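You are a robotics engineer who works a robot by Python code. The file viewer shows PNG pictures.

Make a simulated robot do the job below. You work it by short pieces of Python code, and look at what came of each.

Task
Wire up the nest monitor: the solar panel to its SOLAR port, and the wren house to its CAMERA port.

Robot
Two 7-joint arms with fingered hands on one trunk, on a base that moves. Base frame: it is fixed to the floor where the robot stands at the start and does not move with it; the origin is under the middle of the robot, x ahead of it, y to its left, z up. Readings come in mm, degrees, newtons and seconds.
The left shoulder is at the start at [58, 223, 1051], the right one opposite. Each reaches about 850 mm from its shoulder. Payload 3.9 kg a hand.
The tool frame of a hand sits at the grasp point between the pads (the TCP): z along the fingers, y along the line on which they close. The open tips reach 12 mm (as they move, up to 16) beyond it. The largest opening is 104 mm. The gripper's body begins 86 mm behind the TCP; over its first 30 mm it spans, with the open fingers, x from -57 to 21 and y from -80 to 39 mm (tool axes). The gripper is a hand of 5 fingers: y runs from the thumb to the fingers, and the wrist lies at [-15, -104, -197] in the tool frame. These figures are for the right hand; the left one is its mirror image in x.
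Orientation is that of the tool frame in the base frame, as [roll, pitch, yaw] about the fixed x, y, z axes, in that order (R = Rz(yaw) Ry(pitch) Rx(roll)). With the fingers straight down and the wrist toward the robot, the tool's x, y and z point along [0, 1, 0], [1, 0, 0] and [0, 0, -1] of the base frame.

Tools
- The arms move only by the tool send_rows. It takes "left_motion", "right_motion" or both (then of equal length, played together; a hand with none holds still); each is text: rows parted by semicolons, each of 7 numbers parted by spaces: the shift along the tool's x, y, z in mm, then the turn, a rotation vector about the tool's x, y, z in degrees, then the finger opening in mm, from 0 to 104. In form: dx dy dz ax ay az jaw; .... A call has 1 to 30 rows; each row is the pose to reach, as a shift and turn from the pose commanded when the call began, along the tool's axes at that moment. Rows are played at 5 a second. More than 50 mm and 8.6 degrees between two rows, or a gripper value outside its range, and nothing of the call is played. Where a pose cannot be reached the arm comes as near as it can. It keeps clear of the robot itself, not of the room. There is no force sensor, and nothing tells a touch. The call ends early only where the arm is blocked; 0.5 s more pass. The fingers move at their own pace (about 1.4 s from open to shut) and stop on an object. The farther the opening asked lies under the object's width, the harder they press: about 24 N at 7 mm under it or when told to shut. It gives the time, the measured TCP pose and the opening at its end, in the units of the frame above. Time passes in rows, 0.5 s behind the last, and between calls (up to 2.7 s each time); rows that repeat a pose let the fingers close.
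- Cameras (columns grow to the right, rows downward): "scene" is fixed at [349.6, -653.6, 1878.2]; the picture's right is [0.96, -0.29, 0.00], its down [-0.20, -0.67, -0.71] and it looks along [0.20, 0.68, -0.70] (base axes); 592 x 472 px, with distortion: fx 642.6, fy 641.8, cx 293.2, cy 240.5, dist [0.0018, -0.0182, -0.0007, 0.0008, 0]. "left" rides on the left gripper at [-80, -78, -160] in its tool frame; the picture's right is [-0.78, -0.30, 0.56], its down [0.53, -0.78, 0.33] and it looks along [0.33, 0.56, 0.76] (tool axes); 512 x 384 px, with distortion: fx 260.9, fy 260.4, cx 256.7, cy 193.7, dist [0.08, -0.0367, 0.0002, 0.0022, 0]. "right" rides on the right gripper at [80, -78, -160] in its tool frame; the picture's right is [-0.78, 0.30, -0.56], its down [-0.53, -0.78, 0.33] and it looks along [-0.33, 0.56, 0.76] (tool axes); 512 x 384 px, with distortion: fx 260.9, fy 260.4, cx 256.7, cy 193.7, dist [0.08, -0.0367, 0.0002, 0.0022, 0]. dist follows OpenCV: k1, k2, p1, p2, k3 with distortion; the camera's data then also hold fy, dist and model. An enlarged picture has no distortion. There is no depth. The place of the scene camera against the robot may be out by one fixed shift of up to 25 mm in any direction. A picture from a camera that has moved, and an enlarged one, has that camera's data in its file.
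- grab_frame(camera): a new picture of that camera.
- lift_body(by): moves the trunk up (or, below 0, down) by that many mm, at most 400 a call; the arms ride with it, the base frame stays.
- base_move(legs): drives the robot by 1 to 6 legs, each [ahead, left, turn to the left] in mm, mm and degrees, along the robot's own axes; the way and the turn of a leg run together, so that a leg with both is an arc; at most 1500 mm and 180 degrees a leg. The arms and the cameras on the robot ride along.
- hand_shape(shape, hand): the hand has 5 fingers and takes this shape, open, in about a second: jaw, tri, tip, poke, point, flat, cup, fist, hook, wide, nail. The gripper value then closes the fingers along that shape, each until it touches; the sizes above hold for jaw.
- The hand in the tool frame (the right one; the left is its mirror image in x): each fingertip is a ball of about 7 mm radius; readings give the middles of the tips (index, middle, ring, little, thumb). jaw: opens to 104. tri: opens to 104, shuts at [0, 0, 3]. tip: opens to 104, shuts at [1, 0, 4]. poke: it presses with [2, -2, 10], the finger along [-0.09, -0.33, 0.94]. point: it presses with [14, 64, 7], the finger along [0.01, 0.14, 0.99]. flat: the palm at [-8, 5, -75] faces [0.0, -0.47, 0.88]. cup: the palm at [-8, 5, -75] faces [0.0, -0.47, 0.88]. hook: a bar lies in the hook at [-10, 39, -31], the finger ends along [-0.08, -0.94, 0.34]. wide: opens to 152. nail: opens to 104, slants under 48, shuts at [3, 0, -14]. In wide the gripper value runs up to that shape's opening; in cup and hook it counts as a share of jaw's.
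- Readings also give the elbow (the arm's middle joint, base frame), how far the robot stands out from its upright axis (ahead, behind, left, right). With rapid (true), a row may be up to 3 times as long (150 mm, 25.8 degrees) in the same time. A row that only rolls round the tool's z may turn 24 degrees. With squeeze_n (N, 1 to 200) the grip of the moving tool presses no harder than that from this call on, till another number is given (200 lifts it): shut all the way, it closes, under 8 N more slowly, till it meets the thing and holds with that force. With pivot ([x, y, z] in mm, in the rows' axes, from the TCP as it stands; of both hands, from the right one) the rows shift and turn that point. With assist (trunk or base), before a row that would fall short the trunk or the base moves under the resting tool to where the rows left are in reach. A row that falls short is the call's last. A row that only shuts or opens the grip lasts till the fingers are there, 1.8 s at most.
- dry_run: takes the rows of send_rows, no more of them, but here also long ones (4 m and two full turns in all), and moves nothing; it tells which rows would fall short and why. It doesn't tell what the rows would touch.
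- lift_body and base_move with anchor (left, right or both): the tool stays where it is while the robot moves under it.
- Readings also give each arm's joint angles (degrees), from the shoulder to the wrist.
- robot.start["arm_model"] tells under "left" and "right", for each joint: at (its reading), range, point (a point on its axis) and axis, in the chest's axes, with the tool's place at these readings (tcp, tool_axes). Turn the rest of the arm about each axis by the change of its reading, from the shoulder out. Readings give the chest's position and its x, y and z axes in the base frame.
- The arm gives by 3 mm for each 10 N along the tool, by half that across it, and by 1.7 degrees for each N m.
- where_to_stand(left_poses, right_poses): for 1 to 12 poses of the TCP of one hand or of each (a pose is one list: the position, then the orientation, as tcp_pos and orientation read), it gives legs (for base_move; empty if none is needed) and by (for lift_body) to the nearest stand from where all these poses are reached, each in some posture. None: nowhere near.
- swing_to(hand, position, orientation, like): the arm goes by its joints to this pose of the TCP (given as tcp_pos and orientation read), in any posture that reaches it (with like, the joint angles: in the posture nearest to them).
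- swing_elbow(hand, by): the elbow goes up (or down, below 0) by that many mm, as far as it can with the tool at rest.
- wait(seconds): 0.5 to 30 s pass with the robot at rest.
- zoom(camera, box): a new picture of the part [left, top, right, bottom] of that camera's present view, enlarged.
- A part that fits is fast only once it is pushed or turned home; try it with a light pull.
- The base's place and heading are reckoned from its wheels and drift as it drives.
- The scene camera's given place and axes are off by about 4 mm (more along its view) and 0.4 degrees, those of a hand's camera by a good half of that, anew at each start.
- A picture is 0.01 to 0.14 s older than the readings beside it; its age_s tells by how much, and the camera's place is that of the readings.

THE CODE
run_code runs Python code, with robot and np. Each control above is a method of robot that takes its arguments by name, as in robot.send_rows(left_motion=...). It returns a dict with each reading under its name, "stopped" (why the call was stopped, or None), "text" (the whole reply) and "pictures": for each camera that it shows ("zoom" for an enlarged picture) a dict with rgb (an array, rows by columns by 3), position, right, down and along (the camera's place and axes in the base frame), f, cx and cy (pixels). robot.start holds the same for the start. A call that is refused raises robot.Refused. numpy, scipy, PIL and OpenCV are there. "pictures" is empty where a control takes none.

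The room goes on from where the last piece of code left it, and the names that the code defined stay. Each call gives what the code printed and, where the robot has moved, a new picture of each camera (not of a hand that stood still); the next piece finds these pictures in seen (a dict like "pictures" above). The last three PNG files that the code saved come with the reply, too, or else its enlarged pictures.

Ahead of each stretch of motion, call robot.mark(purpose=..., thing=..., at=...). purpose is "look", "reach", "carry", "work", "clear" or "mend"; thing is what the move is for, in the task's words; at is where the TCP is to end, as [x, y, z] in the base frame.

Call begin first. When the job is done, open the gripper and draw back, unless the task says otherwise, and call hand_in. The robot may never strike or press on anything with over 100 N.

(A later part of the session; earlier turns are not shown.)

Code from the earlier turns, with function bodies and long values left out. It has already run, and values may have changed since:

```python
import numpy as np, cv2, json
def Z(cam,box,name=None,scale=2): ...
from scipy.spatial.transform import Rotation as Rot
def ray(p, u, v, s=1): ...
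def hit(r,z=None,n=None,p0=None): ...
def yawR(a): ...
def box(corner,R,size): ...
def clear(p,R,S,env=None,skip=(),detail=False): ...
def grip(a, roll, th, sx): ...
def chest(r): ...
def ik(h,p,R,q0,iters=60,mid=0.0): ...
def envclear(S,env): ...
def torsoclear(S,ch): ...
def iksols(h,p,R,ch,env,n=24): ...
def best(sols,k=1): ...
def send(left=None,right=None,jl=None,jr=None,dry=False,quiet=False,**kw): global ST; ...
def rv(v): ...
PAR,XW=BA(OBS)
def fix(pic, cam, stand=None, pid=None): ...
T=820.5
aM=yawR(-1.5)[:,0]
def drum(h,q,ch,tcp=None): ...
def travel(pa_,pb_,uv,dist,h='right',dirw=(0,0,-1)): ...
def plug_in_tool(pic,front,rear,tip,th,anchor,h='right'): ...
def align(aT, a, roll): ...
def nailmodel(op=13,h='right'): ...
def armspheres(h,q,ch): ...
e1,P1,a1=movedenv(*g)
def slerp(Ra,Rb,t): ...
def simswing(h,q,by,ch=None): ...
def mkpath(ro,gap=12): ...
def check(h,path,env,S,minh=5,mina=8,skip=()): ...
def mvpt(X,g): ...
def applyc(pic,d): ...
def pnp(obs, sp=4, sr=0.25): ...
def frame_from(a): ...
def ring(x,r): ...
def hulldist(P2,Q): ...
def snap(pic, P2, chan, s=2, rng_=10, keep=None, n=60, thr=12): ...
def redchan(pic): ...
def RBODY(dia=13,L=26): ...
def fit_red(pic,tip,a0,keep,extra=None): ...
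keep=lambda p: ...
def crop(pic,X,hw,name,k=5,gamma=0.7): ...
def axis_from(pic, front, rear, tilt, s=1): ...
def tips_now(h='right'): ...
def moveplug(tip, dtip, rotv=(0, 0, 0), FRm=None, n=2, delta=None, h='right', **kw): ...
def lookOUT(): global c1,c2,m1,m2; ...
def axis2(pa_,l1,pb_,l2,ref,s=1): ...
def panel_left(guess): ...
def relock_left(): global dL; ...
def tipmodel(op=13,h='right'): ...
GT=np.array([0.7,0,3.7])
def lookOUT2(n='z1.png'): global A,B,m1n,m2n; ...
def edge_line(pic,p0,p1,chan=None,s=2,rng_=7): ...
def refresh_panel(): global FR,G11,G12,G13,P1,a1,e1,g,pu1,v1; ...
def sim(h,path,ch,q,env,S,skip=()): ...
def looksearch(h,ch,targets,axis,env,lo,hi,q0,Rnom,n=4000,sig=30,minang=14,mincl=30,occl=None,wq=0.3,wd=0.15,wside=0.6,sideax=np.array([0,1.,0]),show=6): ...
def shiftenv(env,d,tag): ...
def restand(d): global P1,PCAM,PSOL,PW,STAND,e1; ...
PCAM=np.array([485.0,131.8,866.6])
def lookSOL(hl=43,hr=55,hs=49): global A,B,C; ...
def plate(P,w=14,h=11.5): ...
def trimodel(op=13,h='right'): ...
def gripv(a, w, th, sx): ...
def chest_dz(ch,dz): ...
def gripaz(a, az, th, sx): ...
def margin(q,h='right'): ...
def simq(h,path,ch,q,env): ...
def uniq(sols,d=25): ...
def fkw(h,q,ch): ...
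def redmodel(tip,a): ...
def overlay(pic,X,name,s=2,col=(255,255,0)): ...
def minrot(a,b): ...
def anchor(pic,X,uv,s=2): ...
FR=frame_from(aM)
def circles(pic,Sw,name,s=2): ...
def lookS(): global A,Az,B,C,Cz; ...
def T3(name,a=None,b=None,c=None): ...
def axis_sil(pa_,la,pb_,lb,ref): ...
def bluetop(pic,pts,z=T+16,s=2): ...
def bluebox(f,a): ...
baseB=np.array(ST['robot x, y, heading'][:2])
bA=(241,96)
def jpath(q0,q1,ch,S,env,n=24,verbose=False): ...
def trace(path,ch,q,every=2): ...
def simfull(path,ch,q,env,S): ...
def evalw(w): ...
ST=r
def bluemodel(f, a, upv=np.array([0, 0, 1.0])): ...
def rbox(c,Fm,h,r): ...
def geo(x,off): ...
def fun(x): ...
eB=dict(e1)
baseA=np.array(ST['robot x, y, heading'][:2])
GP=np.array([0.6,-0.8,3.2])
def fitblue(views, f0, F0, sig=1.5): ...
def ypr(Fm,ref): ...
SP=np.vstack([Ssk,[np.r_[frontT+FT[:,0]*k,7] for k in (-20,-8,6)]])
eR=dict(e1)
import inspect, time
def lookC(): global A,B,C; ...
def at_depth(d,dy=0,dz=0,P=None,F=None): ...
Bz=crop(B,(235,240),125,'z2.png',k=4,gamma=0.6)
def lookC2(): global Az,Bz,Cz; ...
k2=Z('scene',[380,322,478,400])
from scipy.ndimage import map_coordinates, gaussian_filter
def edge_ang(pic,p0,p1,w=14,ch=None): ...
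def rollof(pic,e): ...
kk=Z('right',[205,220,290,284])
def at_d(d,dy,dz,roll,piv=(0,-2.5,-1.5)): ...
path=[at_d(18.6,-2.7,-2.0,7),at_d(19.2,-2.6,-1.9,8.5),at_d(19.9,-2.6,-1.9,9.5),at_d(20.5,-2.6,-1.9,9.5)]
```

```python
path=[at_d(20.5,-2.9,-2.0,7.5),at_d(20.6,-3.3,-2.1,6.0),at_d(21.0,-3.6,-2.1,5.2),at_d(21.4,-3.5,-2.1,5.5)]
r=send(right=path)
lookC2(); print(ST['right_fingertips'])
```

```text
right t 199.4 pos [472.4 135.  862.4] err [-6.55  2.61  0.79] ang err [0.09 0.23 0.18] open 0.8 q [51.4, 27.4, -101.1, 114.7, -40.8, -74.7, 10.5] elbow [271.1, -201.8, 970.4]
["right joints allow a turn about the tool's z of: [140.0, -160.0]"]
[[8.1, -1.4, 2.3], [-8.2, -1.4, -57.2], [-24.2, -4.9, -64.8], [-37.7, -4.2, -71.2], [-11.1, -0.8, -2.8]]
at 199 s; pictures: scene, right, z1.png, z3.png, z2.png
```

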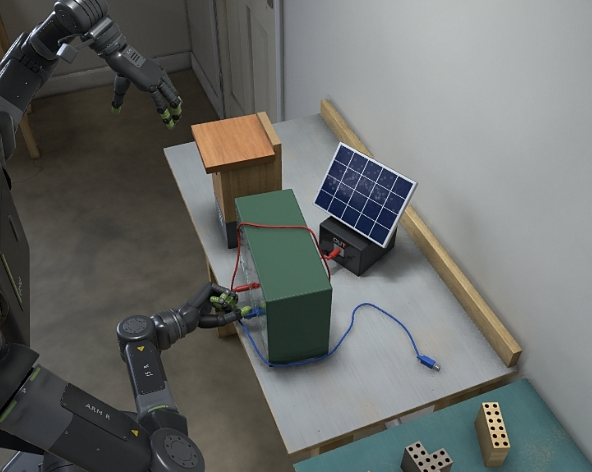

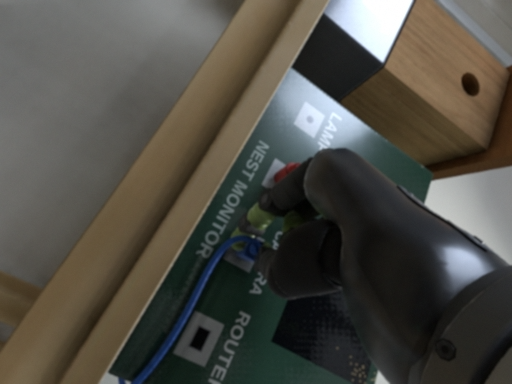

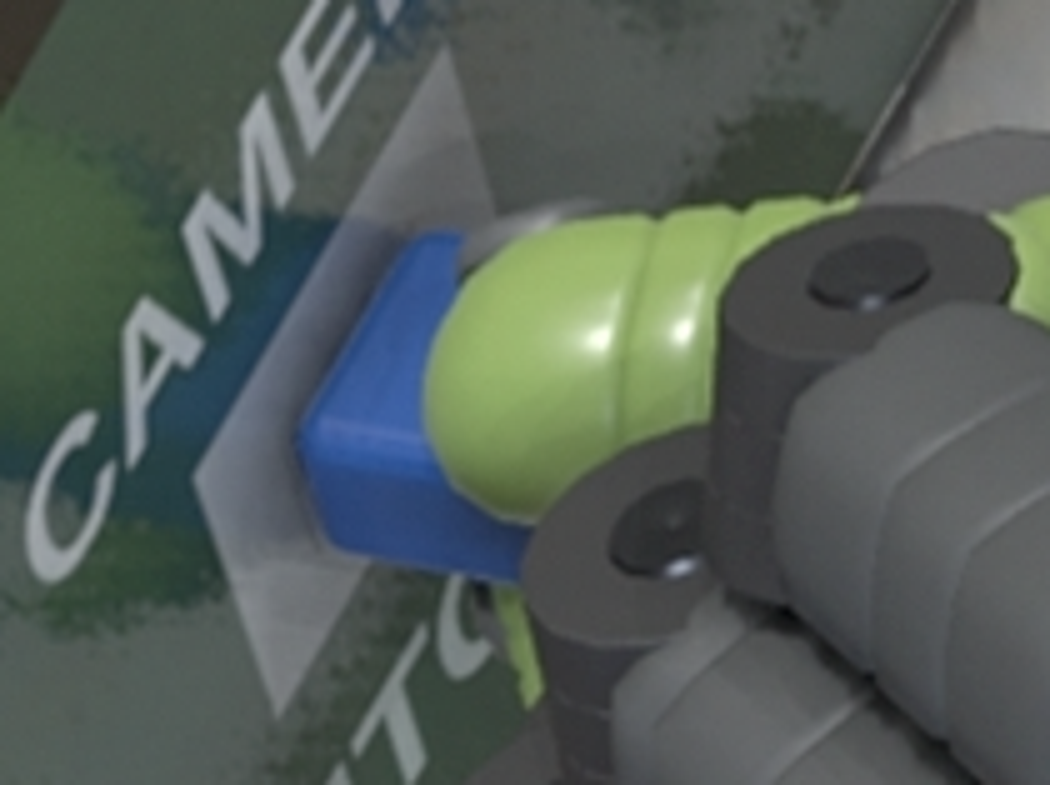

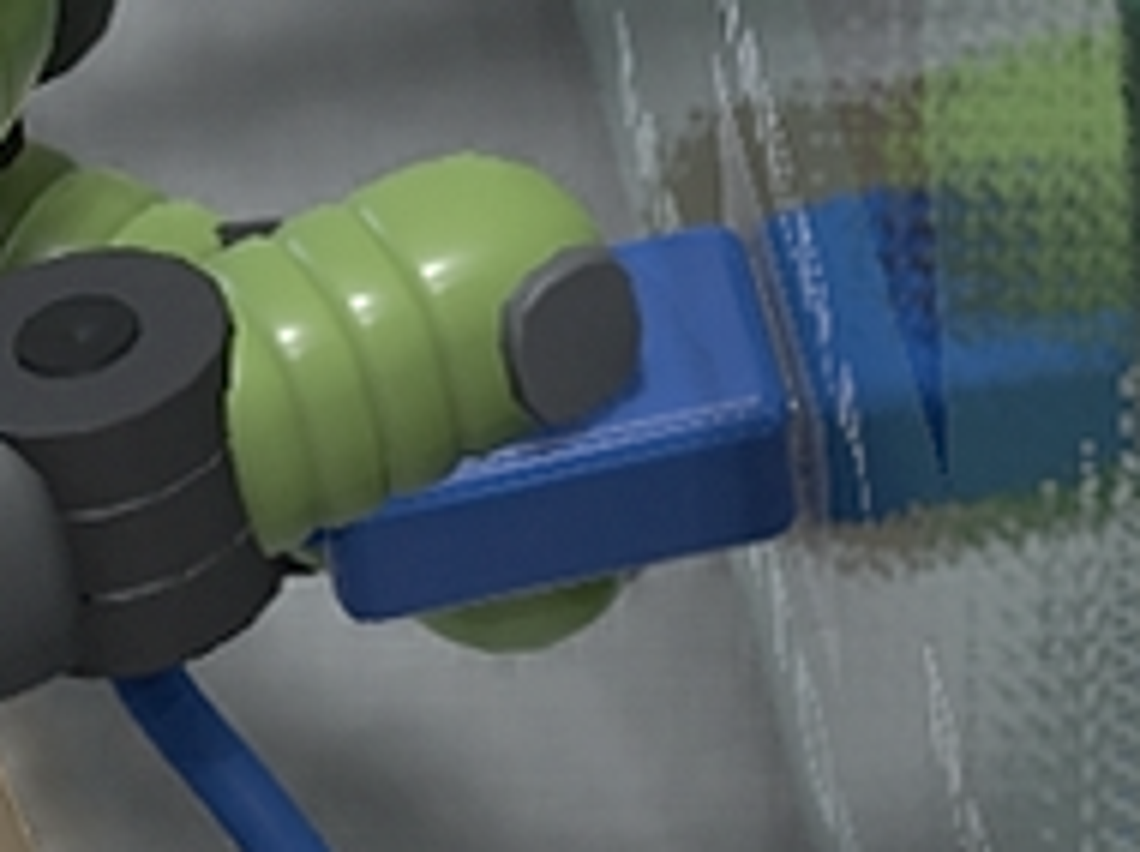

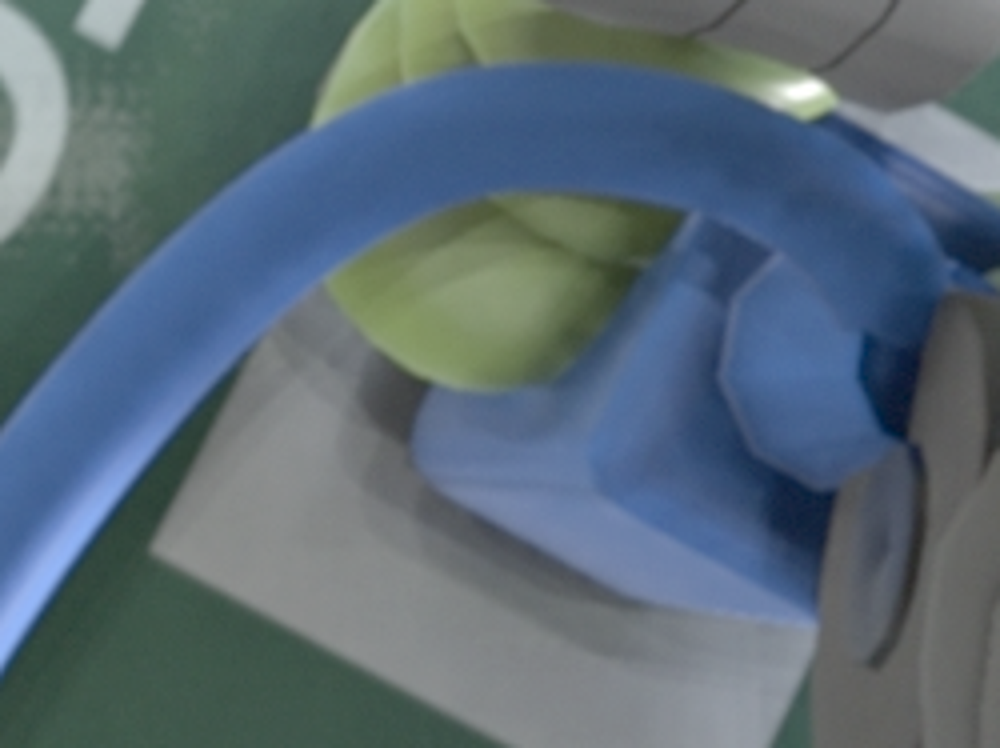

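```python
path=[at_d(22.4,-3.7,-2.2,5.5),at_d(22.4,-3.7,-2.2,5.5),at_d(18.5,-1.9,-1.3,5.5),at_d(15,-0.4,-0.6,5.5),at_d(13.2,0.3,-0.3,5.5)]
r=send(right=path)
lookC2(); print(ST['right_fingertips'])
```

```text
right t 200.6 pos [472.5 135.6 864. ] err [ 1.65 -0.81  0.59] ang err [-0.07  0.24 -0.01] open 0.7 q [51.2, 27.1, -100.9, 115.1, -40.7, -75.2, 9.7] elbow [272.2, -199.9, 970.4]
["right joints allow a turn about the tool's z of: [140.0, -160.0]"]
[[8.3, -0.1, 2.3], [-8.2, -1.4, -57.2], [-24.2, -4.9, -64.8], [-37.7, -4.2, -71.2], [-11.1, -0.8, -2.8]]
at 201 s; pictures: scene, z1.png, z3.png, z2.png
```

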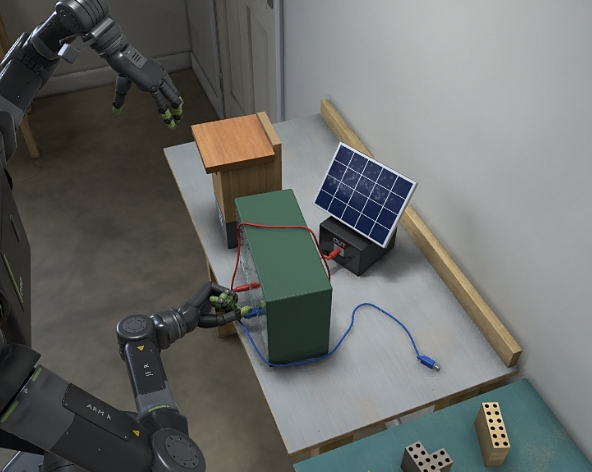

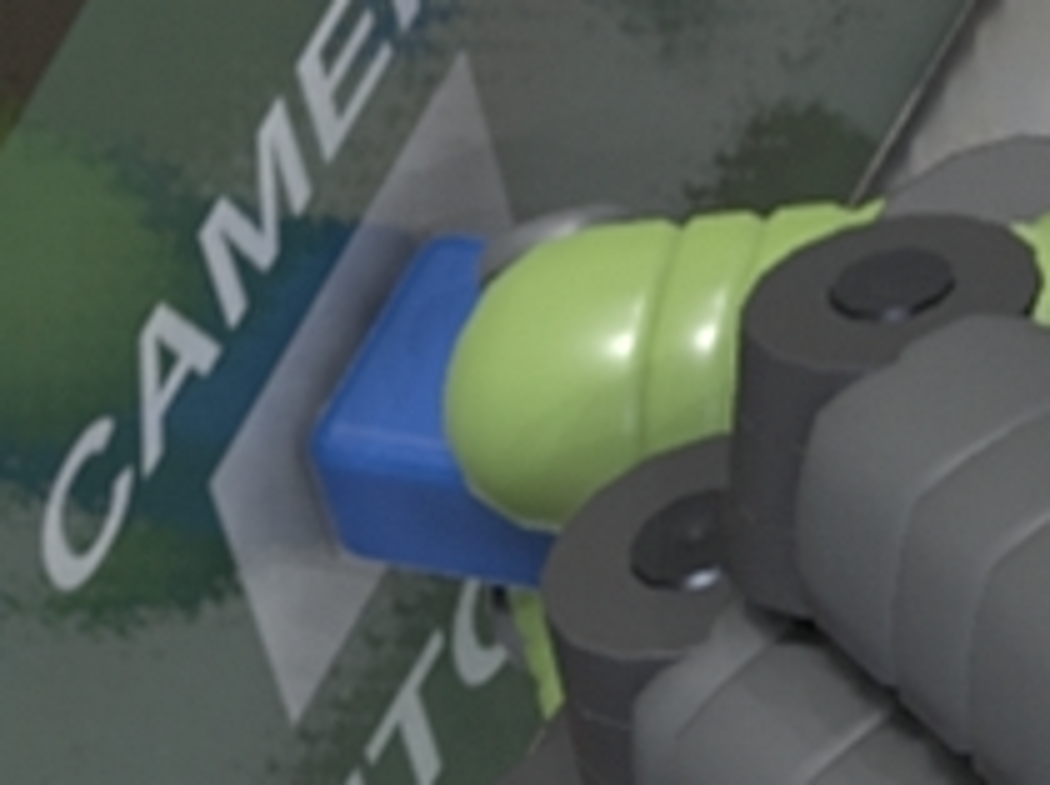

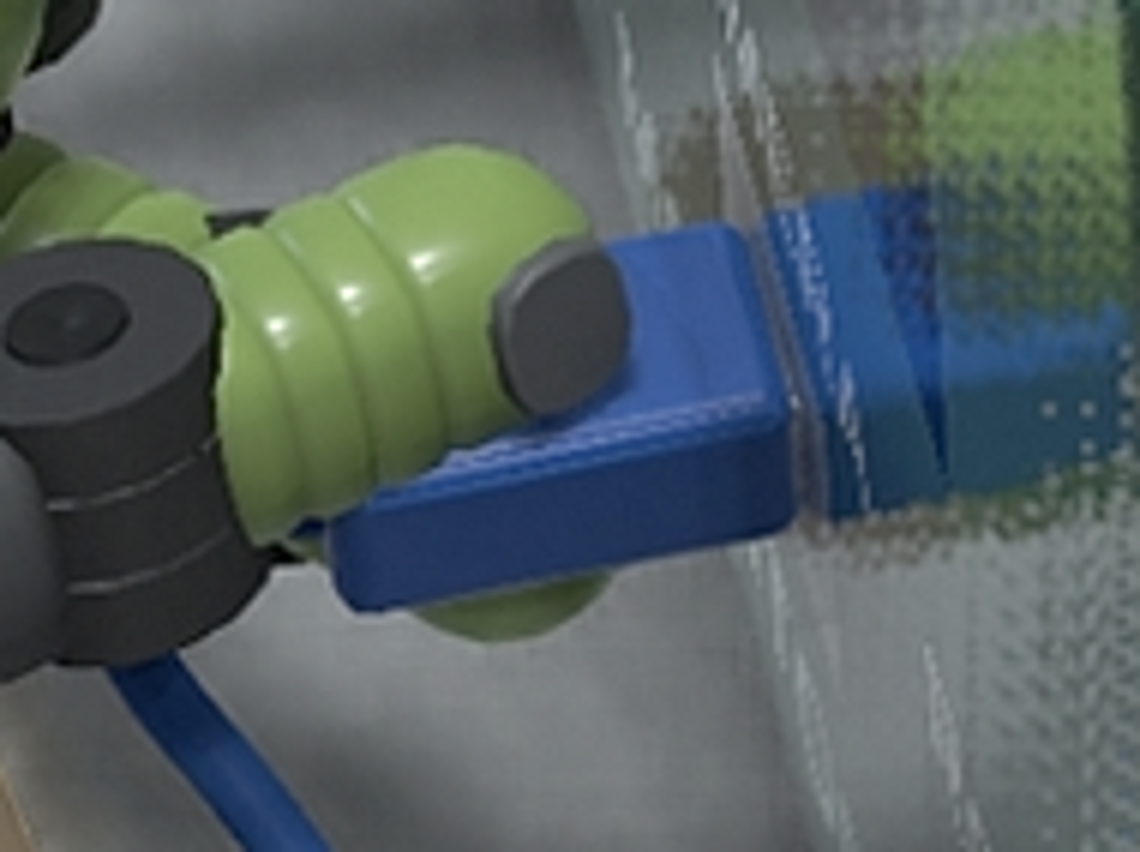

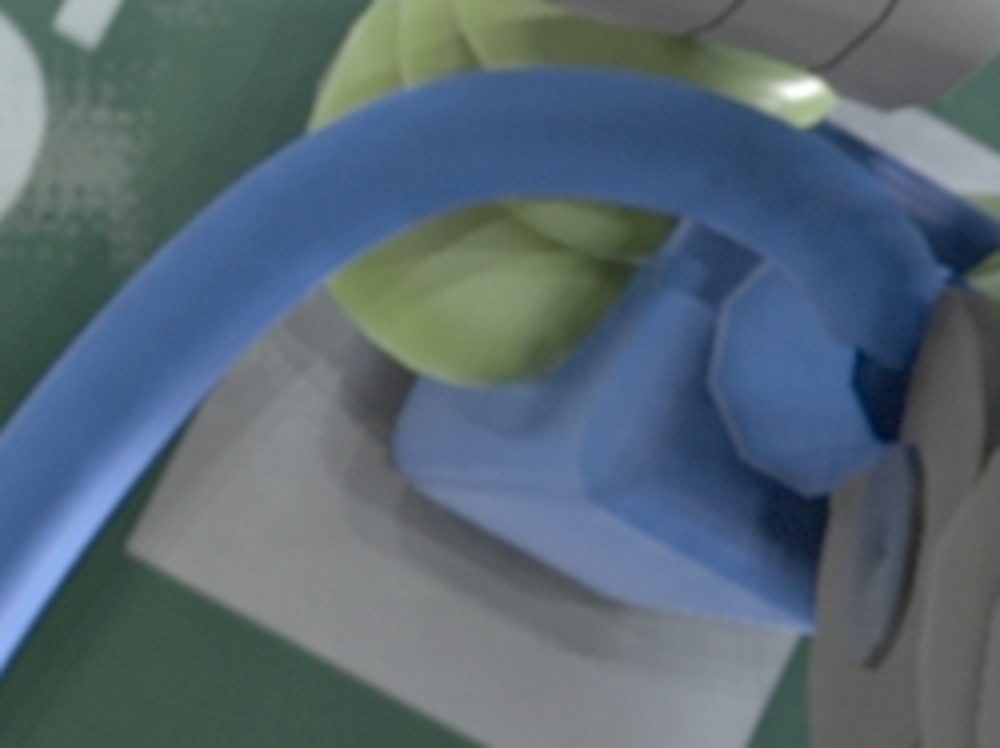

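```python
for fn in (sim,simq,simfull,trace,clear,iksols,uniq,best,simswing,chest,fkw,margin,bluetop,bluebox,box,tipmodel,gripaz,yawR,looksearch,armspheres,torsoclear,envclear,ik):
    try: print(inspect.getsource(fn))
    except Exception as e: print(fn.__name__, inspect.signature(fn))
for k,v in eR.items(): print(k,v['c'].round(),v['h'].round(),Rot.from_matrix(v['R']).as_euler('xyz',degrees=True).round())
print(list(eB),list(e1))
print(ST['text'])
```

```text
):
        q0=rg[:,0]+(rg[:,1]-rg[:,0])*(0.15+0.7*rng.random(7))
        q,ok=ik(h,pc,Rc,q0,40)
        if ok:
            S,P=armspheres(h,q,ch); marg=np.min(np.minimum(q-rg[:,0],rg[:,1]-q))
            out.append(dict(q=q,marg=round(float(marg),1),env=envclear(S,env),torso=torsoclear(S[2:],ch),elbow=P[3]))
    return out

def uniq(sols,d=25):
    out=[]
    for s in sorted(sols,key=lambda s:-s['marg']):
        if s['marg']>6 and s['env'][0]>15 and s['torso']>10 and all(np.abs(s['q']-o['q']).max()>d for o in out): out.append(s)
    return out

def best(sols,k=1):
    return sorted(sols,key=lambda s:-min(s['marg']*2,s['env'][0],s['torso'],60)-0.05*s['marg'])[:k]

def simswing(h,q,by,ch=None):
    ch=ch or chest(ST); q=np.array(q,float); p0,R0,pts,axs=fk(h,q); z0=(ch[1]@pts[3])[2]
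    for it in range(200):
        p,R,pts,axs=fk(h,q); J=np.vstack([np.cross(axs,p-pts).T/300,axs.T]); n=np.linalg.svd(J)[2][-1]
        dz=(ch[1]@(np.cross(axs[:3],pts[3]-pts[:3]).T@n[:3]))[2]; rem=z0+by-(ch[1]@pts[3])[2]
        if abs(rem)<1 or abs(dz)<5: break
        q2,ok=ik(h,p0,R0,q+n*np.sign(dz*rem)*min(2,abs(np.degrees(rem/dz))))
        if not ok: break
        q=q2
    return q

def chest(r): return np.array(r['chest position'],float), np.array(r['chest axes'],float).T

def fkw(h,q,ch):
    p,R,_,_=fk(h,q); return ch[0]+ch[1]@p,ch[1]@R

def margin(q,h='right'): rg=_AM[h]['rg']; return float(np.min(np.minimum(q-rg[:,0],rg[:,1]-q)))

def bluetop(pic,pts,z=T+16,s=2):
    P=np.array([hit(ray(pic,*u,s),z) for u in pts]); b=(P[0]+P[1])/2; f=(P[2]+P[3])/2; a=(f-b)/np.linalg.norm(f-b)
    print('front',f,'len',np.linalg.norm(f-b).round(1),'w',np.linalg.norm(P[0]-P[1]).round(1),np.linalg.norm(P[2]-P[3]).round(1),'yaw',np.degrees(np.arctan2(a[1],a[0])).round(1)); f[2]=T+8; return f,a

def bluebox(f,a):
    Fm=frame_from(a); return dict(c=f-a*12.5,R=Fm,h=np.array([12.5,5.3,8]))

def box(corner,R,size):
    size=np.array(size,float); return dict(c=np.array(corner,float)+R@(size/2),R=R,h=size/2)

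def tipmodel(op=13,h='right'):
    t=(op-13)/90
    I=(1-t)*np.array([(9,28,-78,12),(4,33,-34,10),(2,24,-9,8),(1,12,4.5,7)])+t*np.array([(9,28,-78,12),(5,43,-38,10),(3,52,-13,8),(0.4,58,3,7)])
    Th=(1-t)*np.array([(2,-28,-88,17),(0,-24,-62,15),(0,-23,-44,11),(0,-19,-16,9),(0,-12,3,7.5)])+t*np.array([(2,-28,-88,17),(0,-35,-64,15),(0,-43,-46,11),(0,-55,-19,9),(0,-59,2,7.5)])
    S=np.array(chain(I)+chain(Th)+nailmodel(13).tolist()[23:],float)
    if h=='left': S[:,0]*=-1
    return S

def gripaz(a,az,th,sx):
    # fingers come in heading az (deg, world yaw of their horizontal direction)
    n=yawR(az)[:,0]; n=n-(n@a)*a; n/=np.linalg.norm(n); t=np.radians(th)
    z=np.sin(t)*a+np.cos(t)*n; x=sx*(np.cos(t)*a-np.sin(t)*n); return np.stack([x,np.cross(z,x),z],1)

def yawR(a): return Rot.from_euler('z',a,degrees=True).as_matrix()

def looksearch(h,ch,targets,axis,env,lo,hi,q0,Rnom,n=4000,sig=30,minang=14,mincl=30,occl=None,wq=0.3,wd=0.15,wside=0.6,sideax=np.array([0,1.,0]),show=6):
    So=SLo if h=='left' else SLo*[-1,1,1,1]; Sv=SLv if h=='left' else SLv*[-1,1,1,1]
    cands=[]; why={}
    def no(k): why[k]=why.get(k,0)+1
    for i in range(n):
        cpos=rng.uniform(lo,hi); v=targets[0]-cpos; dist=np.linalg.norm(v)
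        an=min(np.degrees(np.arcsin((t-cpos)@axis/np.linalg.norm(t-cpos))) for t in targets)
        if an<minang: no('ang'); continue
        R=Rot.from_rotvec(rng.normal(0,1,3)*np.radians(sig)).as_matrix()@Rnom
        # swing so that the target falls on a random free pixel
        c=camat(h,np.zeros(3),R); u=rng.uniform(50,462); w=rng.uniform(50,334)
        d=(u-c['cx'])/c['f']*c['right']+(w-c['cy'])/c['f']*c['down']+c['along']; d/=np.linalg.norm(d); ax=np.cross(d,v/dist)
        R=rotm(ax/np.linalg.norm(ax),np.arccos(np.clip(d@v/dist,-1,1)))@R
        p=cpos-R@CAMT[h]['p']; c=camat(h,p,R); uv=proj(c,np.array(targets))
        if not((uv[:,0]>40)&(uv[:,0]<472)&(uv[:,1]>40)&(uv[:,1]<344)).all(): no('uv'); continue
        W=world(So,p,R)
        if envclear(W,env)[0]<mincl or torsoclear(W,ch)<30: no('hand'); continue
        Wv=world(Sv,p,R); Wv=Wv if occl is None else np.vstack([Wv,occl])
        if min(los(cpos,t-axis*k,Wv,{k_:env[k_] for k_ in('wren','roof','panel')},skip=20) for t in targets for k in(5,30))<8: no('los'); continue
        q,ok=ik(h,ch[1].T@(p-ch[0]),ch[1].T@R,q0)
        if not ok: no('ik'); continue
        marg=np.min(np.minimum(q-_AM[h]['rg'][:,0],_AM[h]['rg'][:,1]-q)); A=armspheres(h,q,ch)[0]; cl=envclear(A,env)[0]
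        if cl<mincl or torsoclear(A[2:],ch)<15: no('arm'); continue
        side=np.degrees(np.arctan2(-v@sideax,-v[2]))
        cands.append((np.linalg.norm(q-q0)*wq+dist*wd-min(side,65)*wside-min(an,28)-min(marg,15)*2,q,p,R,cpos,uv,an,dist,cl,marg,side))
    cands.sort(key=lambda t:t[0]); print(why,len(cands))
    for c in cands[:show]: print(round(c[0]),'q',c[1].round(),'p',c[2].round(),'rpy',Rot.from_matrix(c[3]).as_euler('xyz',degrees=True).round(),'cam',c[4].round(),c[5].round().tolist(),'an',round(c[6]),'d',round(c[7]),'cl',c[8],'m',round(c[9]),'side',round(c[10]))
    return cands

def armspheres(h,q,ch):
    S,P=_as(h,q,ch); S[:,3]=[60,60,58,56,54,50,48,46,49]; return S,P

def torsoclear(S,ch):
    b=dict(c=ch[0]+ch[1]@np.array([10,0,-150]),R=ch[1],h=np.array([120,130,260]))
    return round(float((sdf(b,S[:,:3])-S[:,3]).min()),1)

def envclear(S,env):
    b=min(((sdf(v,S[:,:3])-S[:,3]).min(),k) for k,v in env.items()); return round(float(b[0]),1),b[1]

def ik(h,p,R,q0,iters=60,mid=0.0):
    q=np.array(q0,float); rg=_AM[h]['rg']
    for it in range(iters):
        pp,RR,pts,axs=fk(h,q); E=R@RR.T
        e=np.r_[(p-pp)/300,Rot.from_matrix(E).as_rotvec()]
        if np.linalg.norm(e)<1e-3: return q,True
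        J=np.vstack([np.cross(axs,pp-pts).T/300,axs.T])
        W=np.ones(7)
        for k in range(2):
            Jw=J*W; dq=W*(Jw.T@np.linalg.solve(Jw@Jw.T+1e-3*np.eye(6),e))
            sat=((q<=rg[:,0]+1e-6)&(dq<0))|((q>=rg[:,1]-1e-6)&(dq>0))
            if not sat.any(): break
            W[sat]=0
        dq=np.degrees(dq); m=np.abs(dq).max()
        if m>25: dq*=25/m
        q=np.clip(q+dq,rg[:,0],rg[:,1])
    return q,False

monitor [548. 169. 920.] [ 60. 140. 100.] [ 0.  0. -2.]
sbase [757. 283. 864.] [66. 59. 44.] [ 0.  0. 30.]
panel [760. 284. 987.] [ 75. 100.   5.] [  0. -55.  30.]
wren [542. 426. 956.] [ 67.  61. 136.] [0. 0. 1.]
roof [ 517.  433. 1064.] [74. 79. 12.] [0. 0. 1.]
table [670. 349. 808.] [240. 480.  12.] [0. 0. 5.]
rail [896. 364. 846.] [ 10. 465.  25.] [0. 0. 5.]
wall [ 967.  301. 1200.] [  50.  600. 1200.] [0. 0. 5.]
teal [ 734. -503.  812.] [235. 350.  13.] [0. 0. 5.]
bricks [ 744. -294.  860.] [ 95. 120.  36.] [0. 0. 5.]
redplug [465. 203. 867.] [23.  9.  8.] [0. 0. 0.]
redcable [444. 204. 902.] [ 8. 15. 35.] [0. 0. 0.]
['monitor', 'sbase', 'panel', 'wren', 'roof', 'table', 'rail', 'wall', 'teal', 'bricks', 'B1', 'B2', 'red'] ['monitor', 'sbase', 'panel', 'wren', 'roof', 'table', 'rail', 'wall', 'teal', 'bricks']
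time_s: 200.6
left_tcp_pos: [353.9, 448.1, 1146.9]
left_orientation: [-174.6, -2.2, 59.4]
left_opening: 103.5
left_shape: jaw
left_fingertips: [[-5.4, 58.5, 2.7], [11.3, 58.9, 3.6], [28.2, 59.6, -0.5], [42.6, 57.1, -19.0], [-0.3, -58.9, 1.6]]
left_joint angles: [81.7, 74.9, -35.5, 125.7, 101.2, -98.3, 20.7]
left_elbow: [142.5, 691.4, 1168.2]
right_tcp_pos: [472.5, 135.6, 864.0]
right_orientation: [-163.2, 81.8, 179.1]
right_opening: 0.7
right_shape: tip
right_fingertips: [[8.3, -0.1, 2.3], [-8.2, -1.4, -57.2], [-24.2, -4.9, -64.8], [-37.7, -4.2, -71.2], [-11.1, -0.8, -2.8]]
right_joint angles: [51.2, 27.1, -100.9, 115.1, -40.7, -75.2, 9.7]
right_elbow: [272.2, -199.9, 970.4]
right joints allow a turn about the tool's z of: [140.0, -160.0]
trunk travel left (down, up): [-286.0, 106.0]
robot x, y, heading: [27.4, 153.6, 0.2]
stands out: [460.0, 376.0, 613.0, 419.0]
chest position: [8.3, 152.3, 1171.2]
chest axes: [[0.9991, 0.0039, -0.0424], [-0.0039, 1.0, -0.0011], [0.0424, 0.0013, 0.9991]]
at 201 s; pictures: none, as the robot has not moved
```

```python
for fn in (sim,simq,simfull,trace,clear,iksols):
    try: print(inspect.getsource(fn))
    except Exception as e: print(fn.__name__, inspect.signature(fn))
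k2f=fix(k2,'scene'); kz=crop(k2f,(300,245),110,'z2.png',k=5,gamma=0.8)
fB2,aB2=bluetop(kz,[(382,192),(290,305),(728,392),(645,515)],s=1)
print({k:v for k,v in PAR.items() if k.startswith('st')})
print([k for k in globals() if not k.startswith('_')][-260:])
```

```text
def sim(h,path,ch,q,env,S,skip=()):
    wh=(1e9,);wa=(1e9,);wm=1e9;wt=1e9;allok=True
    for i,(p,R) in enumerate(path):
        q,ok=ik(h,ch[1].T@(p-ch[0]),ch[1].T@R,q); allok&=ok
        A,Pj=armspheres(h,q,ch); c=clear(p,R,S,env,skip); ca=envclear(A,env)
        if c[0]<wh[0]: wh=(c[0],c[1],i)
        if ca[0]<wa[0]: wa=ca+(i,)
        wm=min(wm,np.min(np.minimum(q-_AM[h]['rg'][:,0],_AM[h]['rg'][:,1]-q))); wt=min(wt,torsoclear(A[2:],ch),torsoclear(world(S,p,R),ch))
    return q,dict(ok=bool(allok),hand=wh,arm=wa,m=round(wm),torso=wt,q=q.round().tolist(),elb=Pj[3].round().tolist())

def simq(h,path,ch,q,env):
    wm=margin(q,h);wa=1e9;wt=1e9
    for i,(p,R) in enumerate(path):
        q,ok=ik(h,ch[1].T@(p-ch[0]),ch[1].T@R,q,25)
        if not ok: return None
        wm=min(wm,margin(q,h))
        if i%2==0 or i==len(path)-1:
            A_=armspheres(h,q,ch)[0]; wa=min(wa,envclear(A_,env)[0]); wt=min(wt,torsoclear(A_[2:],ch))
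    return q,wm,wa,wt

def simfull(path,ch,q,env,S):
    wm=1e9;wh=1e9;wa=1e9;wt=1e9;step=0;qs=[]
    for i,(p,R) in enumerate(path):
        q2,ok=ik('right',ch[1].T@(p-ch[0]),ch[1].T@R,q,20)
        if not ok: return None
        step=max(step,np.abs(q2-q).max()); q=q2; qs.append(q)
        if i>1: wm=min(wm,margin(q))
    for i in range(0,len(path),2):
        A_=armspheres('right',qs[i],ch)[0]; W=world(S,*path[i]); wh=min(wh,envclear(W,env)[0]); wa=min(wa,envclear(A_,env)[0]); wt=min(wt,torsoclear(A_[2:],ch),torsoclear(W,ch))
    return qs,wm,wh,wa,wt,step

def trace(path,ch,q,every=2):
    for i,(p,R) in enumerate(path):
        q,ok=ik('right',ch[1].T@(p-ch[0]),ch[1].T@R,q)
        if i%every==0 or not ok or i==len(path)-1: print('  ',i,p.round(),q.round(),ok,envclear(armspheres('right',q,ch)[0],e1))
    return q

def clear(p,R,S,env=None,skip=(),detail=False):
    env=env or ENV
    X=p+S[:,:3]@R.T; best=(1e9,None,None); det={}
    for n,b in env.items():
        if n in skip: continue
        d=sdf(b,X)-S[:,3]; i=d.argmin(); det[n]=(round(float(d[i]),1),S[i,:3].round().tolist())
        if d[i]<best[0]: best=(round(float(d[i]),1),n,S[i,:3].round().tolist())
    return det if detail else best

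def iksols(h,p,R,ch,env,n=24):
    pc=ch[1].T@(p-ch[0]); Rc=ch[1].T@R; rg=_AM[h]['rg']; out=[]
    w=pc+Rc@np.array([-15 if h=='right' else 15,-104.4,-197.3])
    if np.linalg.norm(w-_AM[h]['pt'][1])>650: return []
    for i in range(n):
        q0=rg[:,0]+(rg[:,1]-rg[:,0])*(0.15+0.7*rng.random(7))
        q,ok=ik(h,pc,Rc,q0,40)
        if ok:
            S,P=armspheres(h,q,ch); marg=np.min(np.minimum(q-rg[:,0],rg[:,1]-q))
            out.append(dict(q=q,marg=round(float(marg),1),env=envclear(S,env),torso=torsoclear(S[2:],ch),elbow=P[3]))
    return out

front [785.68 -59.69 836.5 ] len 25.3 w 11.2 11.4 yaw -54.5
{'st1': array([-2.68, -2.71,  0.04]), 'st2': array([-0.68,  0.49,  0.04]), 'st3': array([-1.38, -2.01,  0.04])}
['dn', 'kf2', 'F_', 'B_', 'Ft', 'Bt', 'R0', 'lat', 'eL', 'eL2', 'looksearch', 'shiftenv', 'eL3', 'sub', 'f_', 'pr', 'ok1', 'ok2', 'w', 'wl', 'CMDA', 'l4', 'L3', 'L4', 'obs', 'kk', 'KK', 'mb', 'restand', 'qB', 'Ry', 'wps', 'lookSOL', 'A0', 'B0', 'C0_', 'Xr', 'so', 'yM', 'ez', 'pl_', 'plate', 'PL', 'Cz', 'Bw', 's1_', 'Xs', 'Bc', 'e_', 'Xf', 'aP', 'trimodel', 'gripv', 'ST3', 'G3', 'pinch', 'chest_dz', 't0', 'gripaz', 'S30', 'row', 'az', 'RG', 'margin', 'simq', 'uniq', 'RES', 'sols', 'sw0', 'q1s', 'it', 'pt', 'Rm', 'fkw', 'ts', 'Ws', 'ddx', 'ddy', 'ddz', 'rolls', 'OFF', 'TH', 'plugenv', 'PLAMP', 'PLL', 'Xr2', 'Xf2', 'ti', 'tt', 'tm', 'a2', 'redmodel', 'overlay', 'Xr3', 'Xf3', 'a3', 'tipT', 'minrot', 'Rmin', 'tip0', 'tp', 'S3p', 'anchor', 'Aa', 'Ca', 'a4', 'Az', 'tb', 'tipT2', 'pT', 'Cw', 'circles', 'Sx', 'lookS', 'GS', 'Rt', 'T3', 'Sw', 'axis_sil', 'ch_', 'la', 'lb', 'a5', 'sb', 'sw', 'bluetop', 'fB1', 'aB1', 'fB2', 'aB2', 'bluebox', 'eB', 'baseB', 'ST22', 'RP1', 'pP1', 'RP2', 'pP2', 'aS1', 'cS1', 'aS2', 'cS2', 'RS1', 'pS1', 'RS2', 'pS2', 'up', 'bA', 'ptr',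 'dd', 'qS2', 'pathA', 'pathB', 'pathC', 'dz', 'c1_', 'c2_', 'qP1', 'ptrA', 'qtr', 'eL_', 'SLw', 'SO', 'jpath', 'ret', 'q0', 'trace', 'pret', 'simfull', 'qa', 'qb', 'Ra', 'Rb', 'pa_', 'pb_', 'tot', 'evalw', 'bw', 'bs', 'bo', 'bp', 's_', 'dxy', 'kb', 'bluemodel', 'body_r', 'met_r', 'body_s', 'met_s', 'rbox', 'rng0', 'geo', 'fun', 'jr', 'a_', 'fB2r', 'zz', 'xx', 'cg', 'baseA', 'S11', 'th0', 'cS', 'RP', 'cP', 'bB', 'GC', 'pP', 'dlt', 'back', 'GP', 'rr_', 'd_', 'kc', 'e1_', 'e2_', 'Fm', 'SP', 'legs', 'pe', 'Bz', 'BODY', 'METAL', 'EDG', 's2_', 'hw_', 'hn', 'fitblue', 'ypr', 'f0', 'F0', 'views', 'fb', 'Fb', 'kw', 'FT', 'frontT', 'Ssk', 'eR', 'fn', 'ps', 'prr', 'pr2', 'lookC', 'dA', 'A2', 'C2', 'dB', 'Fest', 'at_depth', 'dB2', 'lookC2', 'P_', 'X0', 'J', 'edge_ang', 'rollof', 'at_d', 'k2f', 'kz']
at 201 s; pictures: z2.png
```

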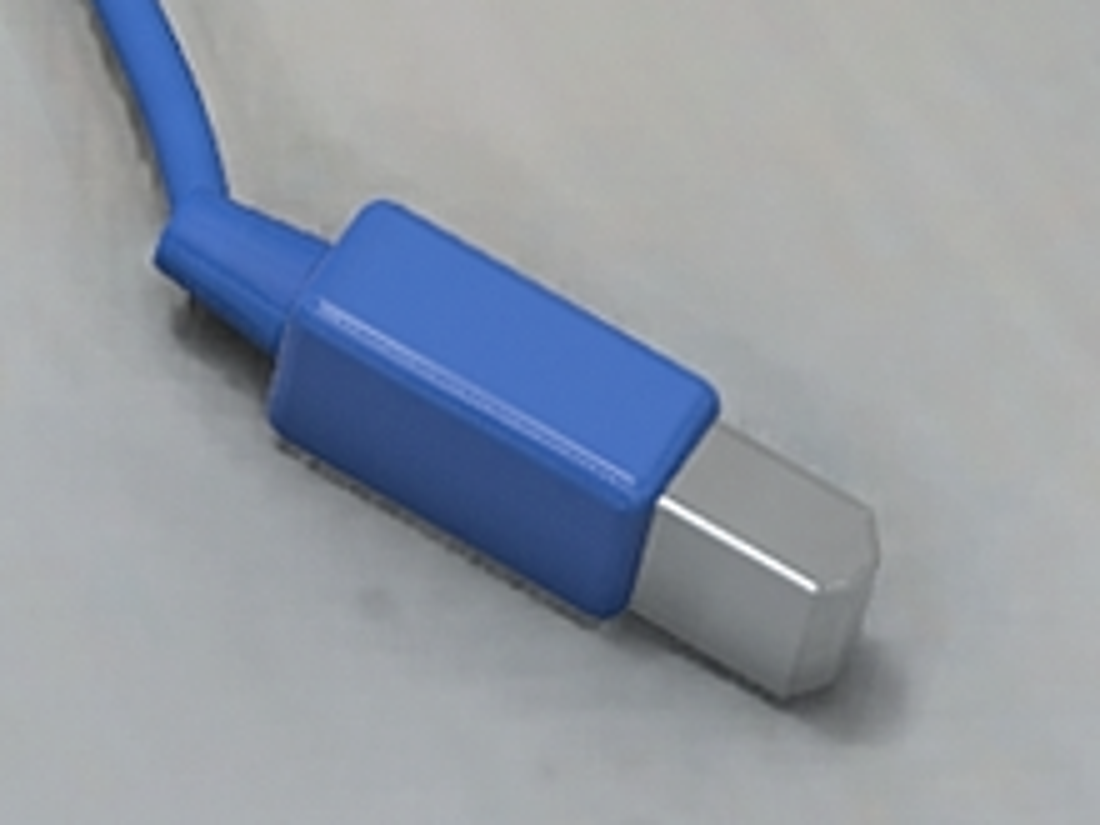

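```python
print(baseA, bA, baseB, GP, GT)
print([ (k,getattr(globals()[k],'shape',None)) for k in ('S11','ST22','Ssk','SP','S30','SLo')])
print(nailmodel(13)[23:].round())
eN=dict(eR); 
eN['B1']=dict(c=PCAM-aM*19,R=FR,h=np.array([19,8,6.]))
ch0=chest(ST); q0=np.array(ST['right_joint angles'])
fB2=np.array([785.7,-59.7,T+8]); aB2=yawR(-54.5)[:,0]
def pinchpose(f,a,th,back,z,roll=-1):
    R=grip(a,roll,th,-1); c=f-a*back; c=np.array([c[0],c[1],z]); return c-R@GP,R
boot=fB2-aB2*37
aS=yawR(-18)[:,0]; fS=boot+aS*37
PP=pinchpose(fB2,aB2,-12,14,T+10.6,1); PS0=pinchpose(fS,aS,-12,14,T+10.6,1); PS=pinchpose(fS,aS,56,15,T+8.5)
print(PP[0],PS0[0],PS[0])
for dx in (0,15,30,45):
  for dy in (0,-60,-120,-180):
    ch=(ch0[0]+np.array([dx,dy,0]),ch0[1]); out=[]
    for P_ in (PP,PS0,PS):
        s=best(iksols('right',*P_,ch,eN,n=10)); out.append((s[0]['marg'],s[0]['env'][0],s[0]['q'].round().tolist()) if s else None)
    print(dx,dy,out)
```

```text
[236.8  97.3] (241, 96) [ -4.9 239.8] [ 0.6 -0.8  3.2] [0.7 0.  3.7]
[('S11', (75, 4)), ('ST22', (75, 4)), ('Ssk', (75, 4)), ('SP', (78, 4)), ('S30', (75, 4)), ('SLo', (81, 4))]
[[  -9.   30.  -78.   11.]
 [ -10.   30.  -62.   10.]
 [ -11.   29.  -45.   10.]
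 [ -12.   29.  -29.   10.]
 [ -11.   20.  -30.    9.]
 [ -10.   10.  -30.    9.]
 [  -9.    1.  -31.    8.]
 [  -9.   -0.  -37.    8.]
 [  -9.   -2.  -42.    8.]
 [  -9.   -3.  -48.    7.]
 [ -28.   28.  -78.   11.]
 [ -28.   26.  -63.   10.]
 [ -29.   25.  -47.   10.]
 [ -29.   23.  -32.   10.]
 [ -28.   14.  -34.    9.]
 [ -27.    6.  -36.    9.]
 [ -26.   -3.  -38.    8.]
 [ -26.   -4.  -44.    8.]
 [ -25.   -6.  -50.    8.]
 [ -25.   -7.  -56.    7.]
 [ -46.   18.  -74.   12.]
 [ -46.   17.  -60.   11.]
 [ -45.   16.  -47.   10.]
 [ -45.   15.  -33.    9.]
 [ -43.    8.  -36.    9.]
 [ -42.    1.  -39.    8.]
 [ -40.   -6.  -42.    8.]
 [ -39.   -7.  -49.    8.]
 [ -37.   -7.  -55.    7.]
 [ -36.   -8.  -62.    7.]
 [   9.   22.  -88.   15.]
 [   8.    6.  -96.   16.]
 [   6.   -9. -103.   18.]
 [   5.  -24. -110.   19.]
 [   4.  -40. -118.   20.]
 [ -44.   14.  -78.   14.]
 [ -43.    2.  -86.   15.]
 [ -42.  -11.  -93.   16.]
 [ -41.  -24. -100.   17.]
 [ -40.  -36. -108.   18.]
 [ -16.   22.  -88.   16.]
 [ -16.    3.  -98.   19.]
 [ -16.  -16. -108.   21.]
 [ -16.  -35. -118.   24.]
 [ -15.  -58. -136.   37.]
 [ -15.  -72. -154.   40.]
 [ -15. -104. -197.   49.]
 [  20.  -72. -156.   10.]
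 [  36.  -76. -159.   10.]
 [  52.  -80. -163.   10.]
 [  68.  -84. -166.   10.]
 [  83.  -86. -168.   22.]]
[778.91 -48.89 834.12] [787.51 -36.36 834.12] [783.19 -34.86 831.27]
0 0 [None, None, (39.7, 62.2, [56.0, 17.0, -43.0, 45.0, 61.0, -25.0, -90.0])]
0 -60 [None, None, (39.9, 62.3, [73.0, 17.0, -95.0, 44.0, 48.0, -8.0, -29.0])]
0 -120 [None, None, (32.1, 62.3, [72.0, 9.0, -93.0, 40.0, 38.0, -11.0, -21.0])]
0 -180 [None, None, (21.6, 62.3, [73.0, -1.0, -98.0, 29.0, 39.0, -11.0, -17.0])]
15 0 [None, None, (47.6, 62.2, [60.0, 25.0, -65.0, 52.0, 60.0, -17.0, -68.0])]
15 -60 [None, None, (42.9, 62.3, [66.0, 20.0, -78.0, 52.0, 41.0, -16.0, -38.0])]
15 -120 [None, None, (35.5, 62.3, [74.0, 12.0, -98.0, 48.0, 23.0, -14.0, -2.0])]
15 -180 [None, None, (21.3, 62.3, [58.0, -2.0, -48.0, 40.0, 23.0, -24.0, -53.0])]
30 0 [None, None, (52.6, 62.3, [72.0, 30.0, -93.0, 59.0, 36.0, -9.0, -21.0])]
30 -60 [None, None, (41.7, 62.3, [55.0, 19.0, -55.0, 58.0, 38.0, -24.0, -55.0])]
30 -120 [None, None, (37.9, 62.3, [76.0, 15.0, -104.0, 54.0, 14.0, -17.0, 12.0])]
30 -180 [None, None, (29.7, 62.3, [70.0, 7.0, -89.0, 48.0, 19.0, -21.0, -6.0])]
45 0 [None, None, (55.2, 62.3, [68.0, 32.0, -87.0, 64.0, 33.0, -13.0, -22.0])]
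45 -60 [None, None, (48.7, 62.4, [72.0, 26.0, -94.0, 63.0, 17.0, -17.0, -1.0])]
45 -120 [None, None, (40.2, 62.3, [62.0, 17.0, -75.0, 60.0, 21.0, -24.0, -22.0])]
45 -180 [None, None, (32.3, 62.3, [72.0, 9.0, -95.0, 54.0, 14.0, -24.0, 4.0])]
at 201 s; pictures: none, as the robot has not moved
```

```python
for th in (-12,0,12,22):
    PP=pinchpose(fB2,aB2,th,14,T+10.6,1); PS0=pinchpose(fS,aS,th,14,T+10.6,1)
    print('th',th,clear(*PP,tipmodel(24),eN,skip=('table',)))
    for dx,dy in ((0,0),(0,-100),(60,0),(60,-100),(120,0),(120,-60),(180,-30),(210,-57)):
        ch=(ch0[0]+np.array([dx,dy,0]),ch0[1]); out=[]
        for P_ in (PP,PS0):
            s=best(iksols('right',*P_,ch,eN,n=10)); out.append((s[0]['marg'],s[0]['env'][0],s[0]['q'].round().tolist()) if s else None)
        print('  ',dx,dy,out)
```

```text
th -12 (41.8, 'bricks', [-40.0, -36.0, -108.0])
   0 0 [None, None]
   0 -100 [None, None]
   60 0 [None, None]
   60 -100 [None, None]
   120 0 [(50.7, 77.9, [66.0, 31.0, -62.0, 53.0, 90.0, -55.0, -24.0]), None]
   120 -60 [(52.3, 77.9, [79.0, 29.0, -94.0, 55.0, 110.0, -40.0, -18.0]), None]
   180 -30 [(58.4, 77.9, [55.0, 38.0, -54.0, 76.0, 76.0, -57.0, -8.0]), (40.9, 77.3, [83.0, 26.0, -103.0, 43.0, -41.0, 63.0, 113.0])]
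   210 -57 [(58.6, 77.9, [70.0, 44.0, -83.0, 85.0, 83.0, -41.0, 6.0]), (47.9, 77.2, [69.0, 30.0, -72.0, 58.0, 107.0, -67.0, -51.0])]
th 0 (58.3, 'monitor', [83.0, -86.0, -168.0])
   0 0 [None, None]
   0 -100 [None, None]
   60 0 [(34.5, 94.7, [78.0, 23.0, -87.0, 36.0, 103.0, -43.0, -31.0]), None]
   60 -100 [(34.7, 94.5, [75.0, 13.0, -76.0, 37.0, 83.0, -45.0, -17.0]), None]
   120 0 [(57.3, 94.5, [64.0, 34.0, -64.0, 65.0, 73.0, -51.0, -12.0]), (25.9, 87.1, [86.0, 19.0, -120.0, 28.0, -23.0, 59.0, 96.0])]
   120 -60 [(53.9, 94.5, [75.0, 31.0, -85.0, 66.0, 78.0, -42.0, 0.0]), (29.7, 87.1, [70.0, 13.0, -51.0, 32.0, -95.0, 70.0, 113.0])]
   180 -30 [(59.4, 87.5, [56.0, 39.0, -58.0, 85.0, 61.0, -56.0, 2.0]), (42.2, 77.2, [57.0, 27.0, -45.0, 62.0, 80.0, -73.0, -54.0])]
   210 -57 [(14.3, 94.5, [103.0, 35.0, -133.0, 93.0, -113.0, 19.0, -137.0]), (56.4, 87.1, [65.0, 35.0, -69.0, 73.0, 94.0, -59.0, -45.0])]
th 12 (24.9, 'monitor', [83.0, -86.0, -168.0])
   0 0 [None, None]
   0 -100 [None, None]
   60 0 [(49.1, 87.2, [79.0, 26.0, -92.0, 51.0, 80.0, -37.0, -11.0]), None]
   60 -100 [(38.5, 87.2, [79.0, 15.0, -92.0, 48.0, 70.0, -39.0, 2.0]), None]
   120 0 [(60.4, 87.2, [74.0, 37.0, -85.0, 74.0, 62.0, -42.0, 6.0]), (48.2, 87.6, [60.0, 25.0, -45.0, 53.0, -102.0, 65.0, 114.0])]
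   120 -60 [(41.5, 87.2, [50.0, 18.0, -38.0, 73.0, 34.0, -65.0, -10.0]), (40.1, 78.7, [58.0, 17.0, -38.0, 55.0, 66.0, -67.0, -61.0])]
   180 -30 [(52.9, 87.2, [69.0, 42.0, -82.0, 91.0, 49.0, -50.0, 20.0]), (59.3, 86.2, [60.0, 36.0, -61.0, 76.0, 81.0, -56.0, -49.0])]
   210 -57 [(45.8, 81.8, [52.0, 37.0, -59.0, 98.0, 38.0, -63.0, 15.0]), (59.0, 80.7, [56.0, 37.0, -60.0, 85.0, 75.0, -56.0, -40.0])]
th 22 (1.8, 'monitor', [83.0, -86.0, -168.0])
   0 0 [(20.0, 43.9, [68.0, -0.0, -3.0, 22.0, 10.0, -45.0, -45.0]), None]
   0 -100 [None, None]
   60 0 [(39.2, 52.9, [54.0, 16.0, -35.0, 59.0, 29.0, -57.0, -21.0]), (36.0, 88.0, [80.0, 23.0, -98.0, 38.0, -54.0, 40.0, 97.0])]
   60 -100 [(37.2, 52.9, [85.0, 14.0, -107.0, 54.0, 59.0, -37.0, 21.0]), (35.8, 88.0, [77.0, 13.0, -86.0, 38.0, 103.0, -40.0, -67.0])]
   120 0 [(59.0, 52.9, [66.0, 36.0, -75.0, 79.0, 42.0, -50.0, 10.0]), (57.0, 87.7, [63.0, 34.0, -63.0, 66.0, 82.0, -48.0, -60.0])]
   120 -60 [(52.6, 52.9, [73.0, 30.0, -86.0, 78.0, 40.0, -51.0, 21.0]), (53.8, 88.0, [74.0, 31.0, -86.0, 66.0, 89.0, -37.0, -49.0])]
   180 -30 [(48.9, 52.9, [53.0, 36.0, -61.0, 95.0, 30.0, -63.0, 12.0]), (30.7, 88.0, [70.0, 43.0, -82.0, 85.0, -102.0, 38.0, 141.0])]
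   210 -57 [(41.9, 52.9, [39.0, 28.0, -45.0, 101.0, 20.0, -73.0, 5.0]), (51.0, 64.7, [44.0, 34.0, -46.0, 93.0, 57.0, -59.0, -41.0])]
at 201 s; pictures: none, as the robot has not moved
```

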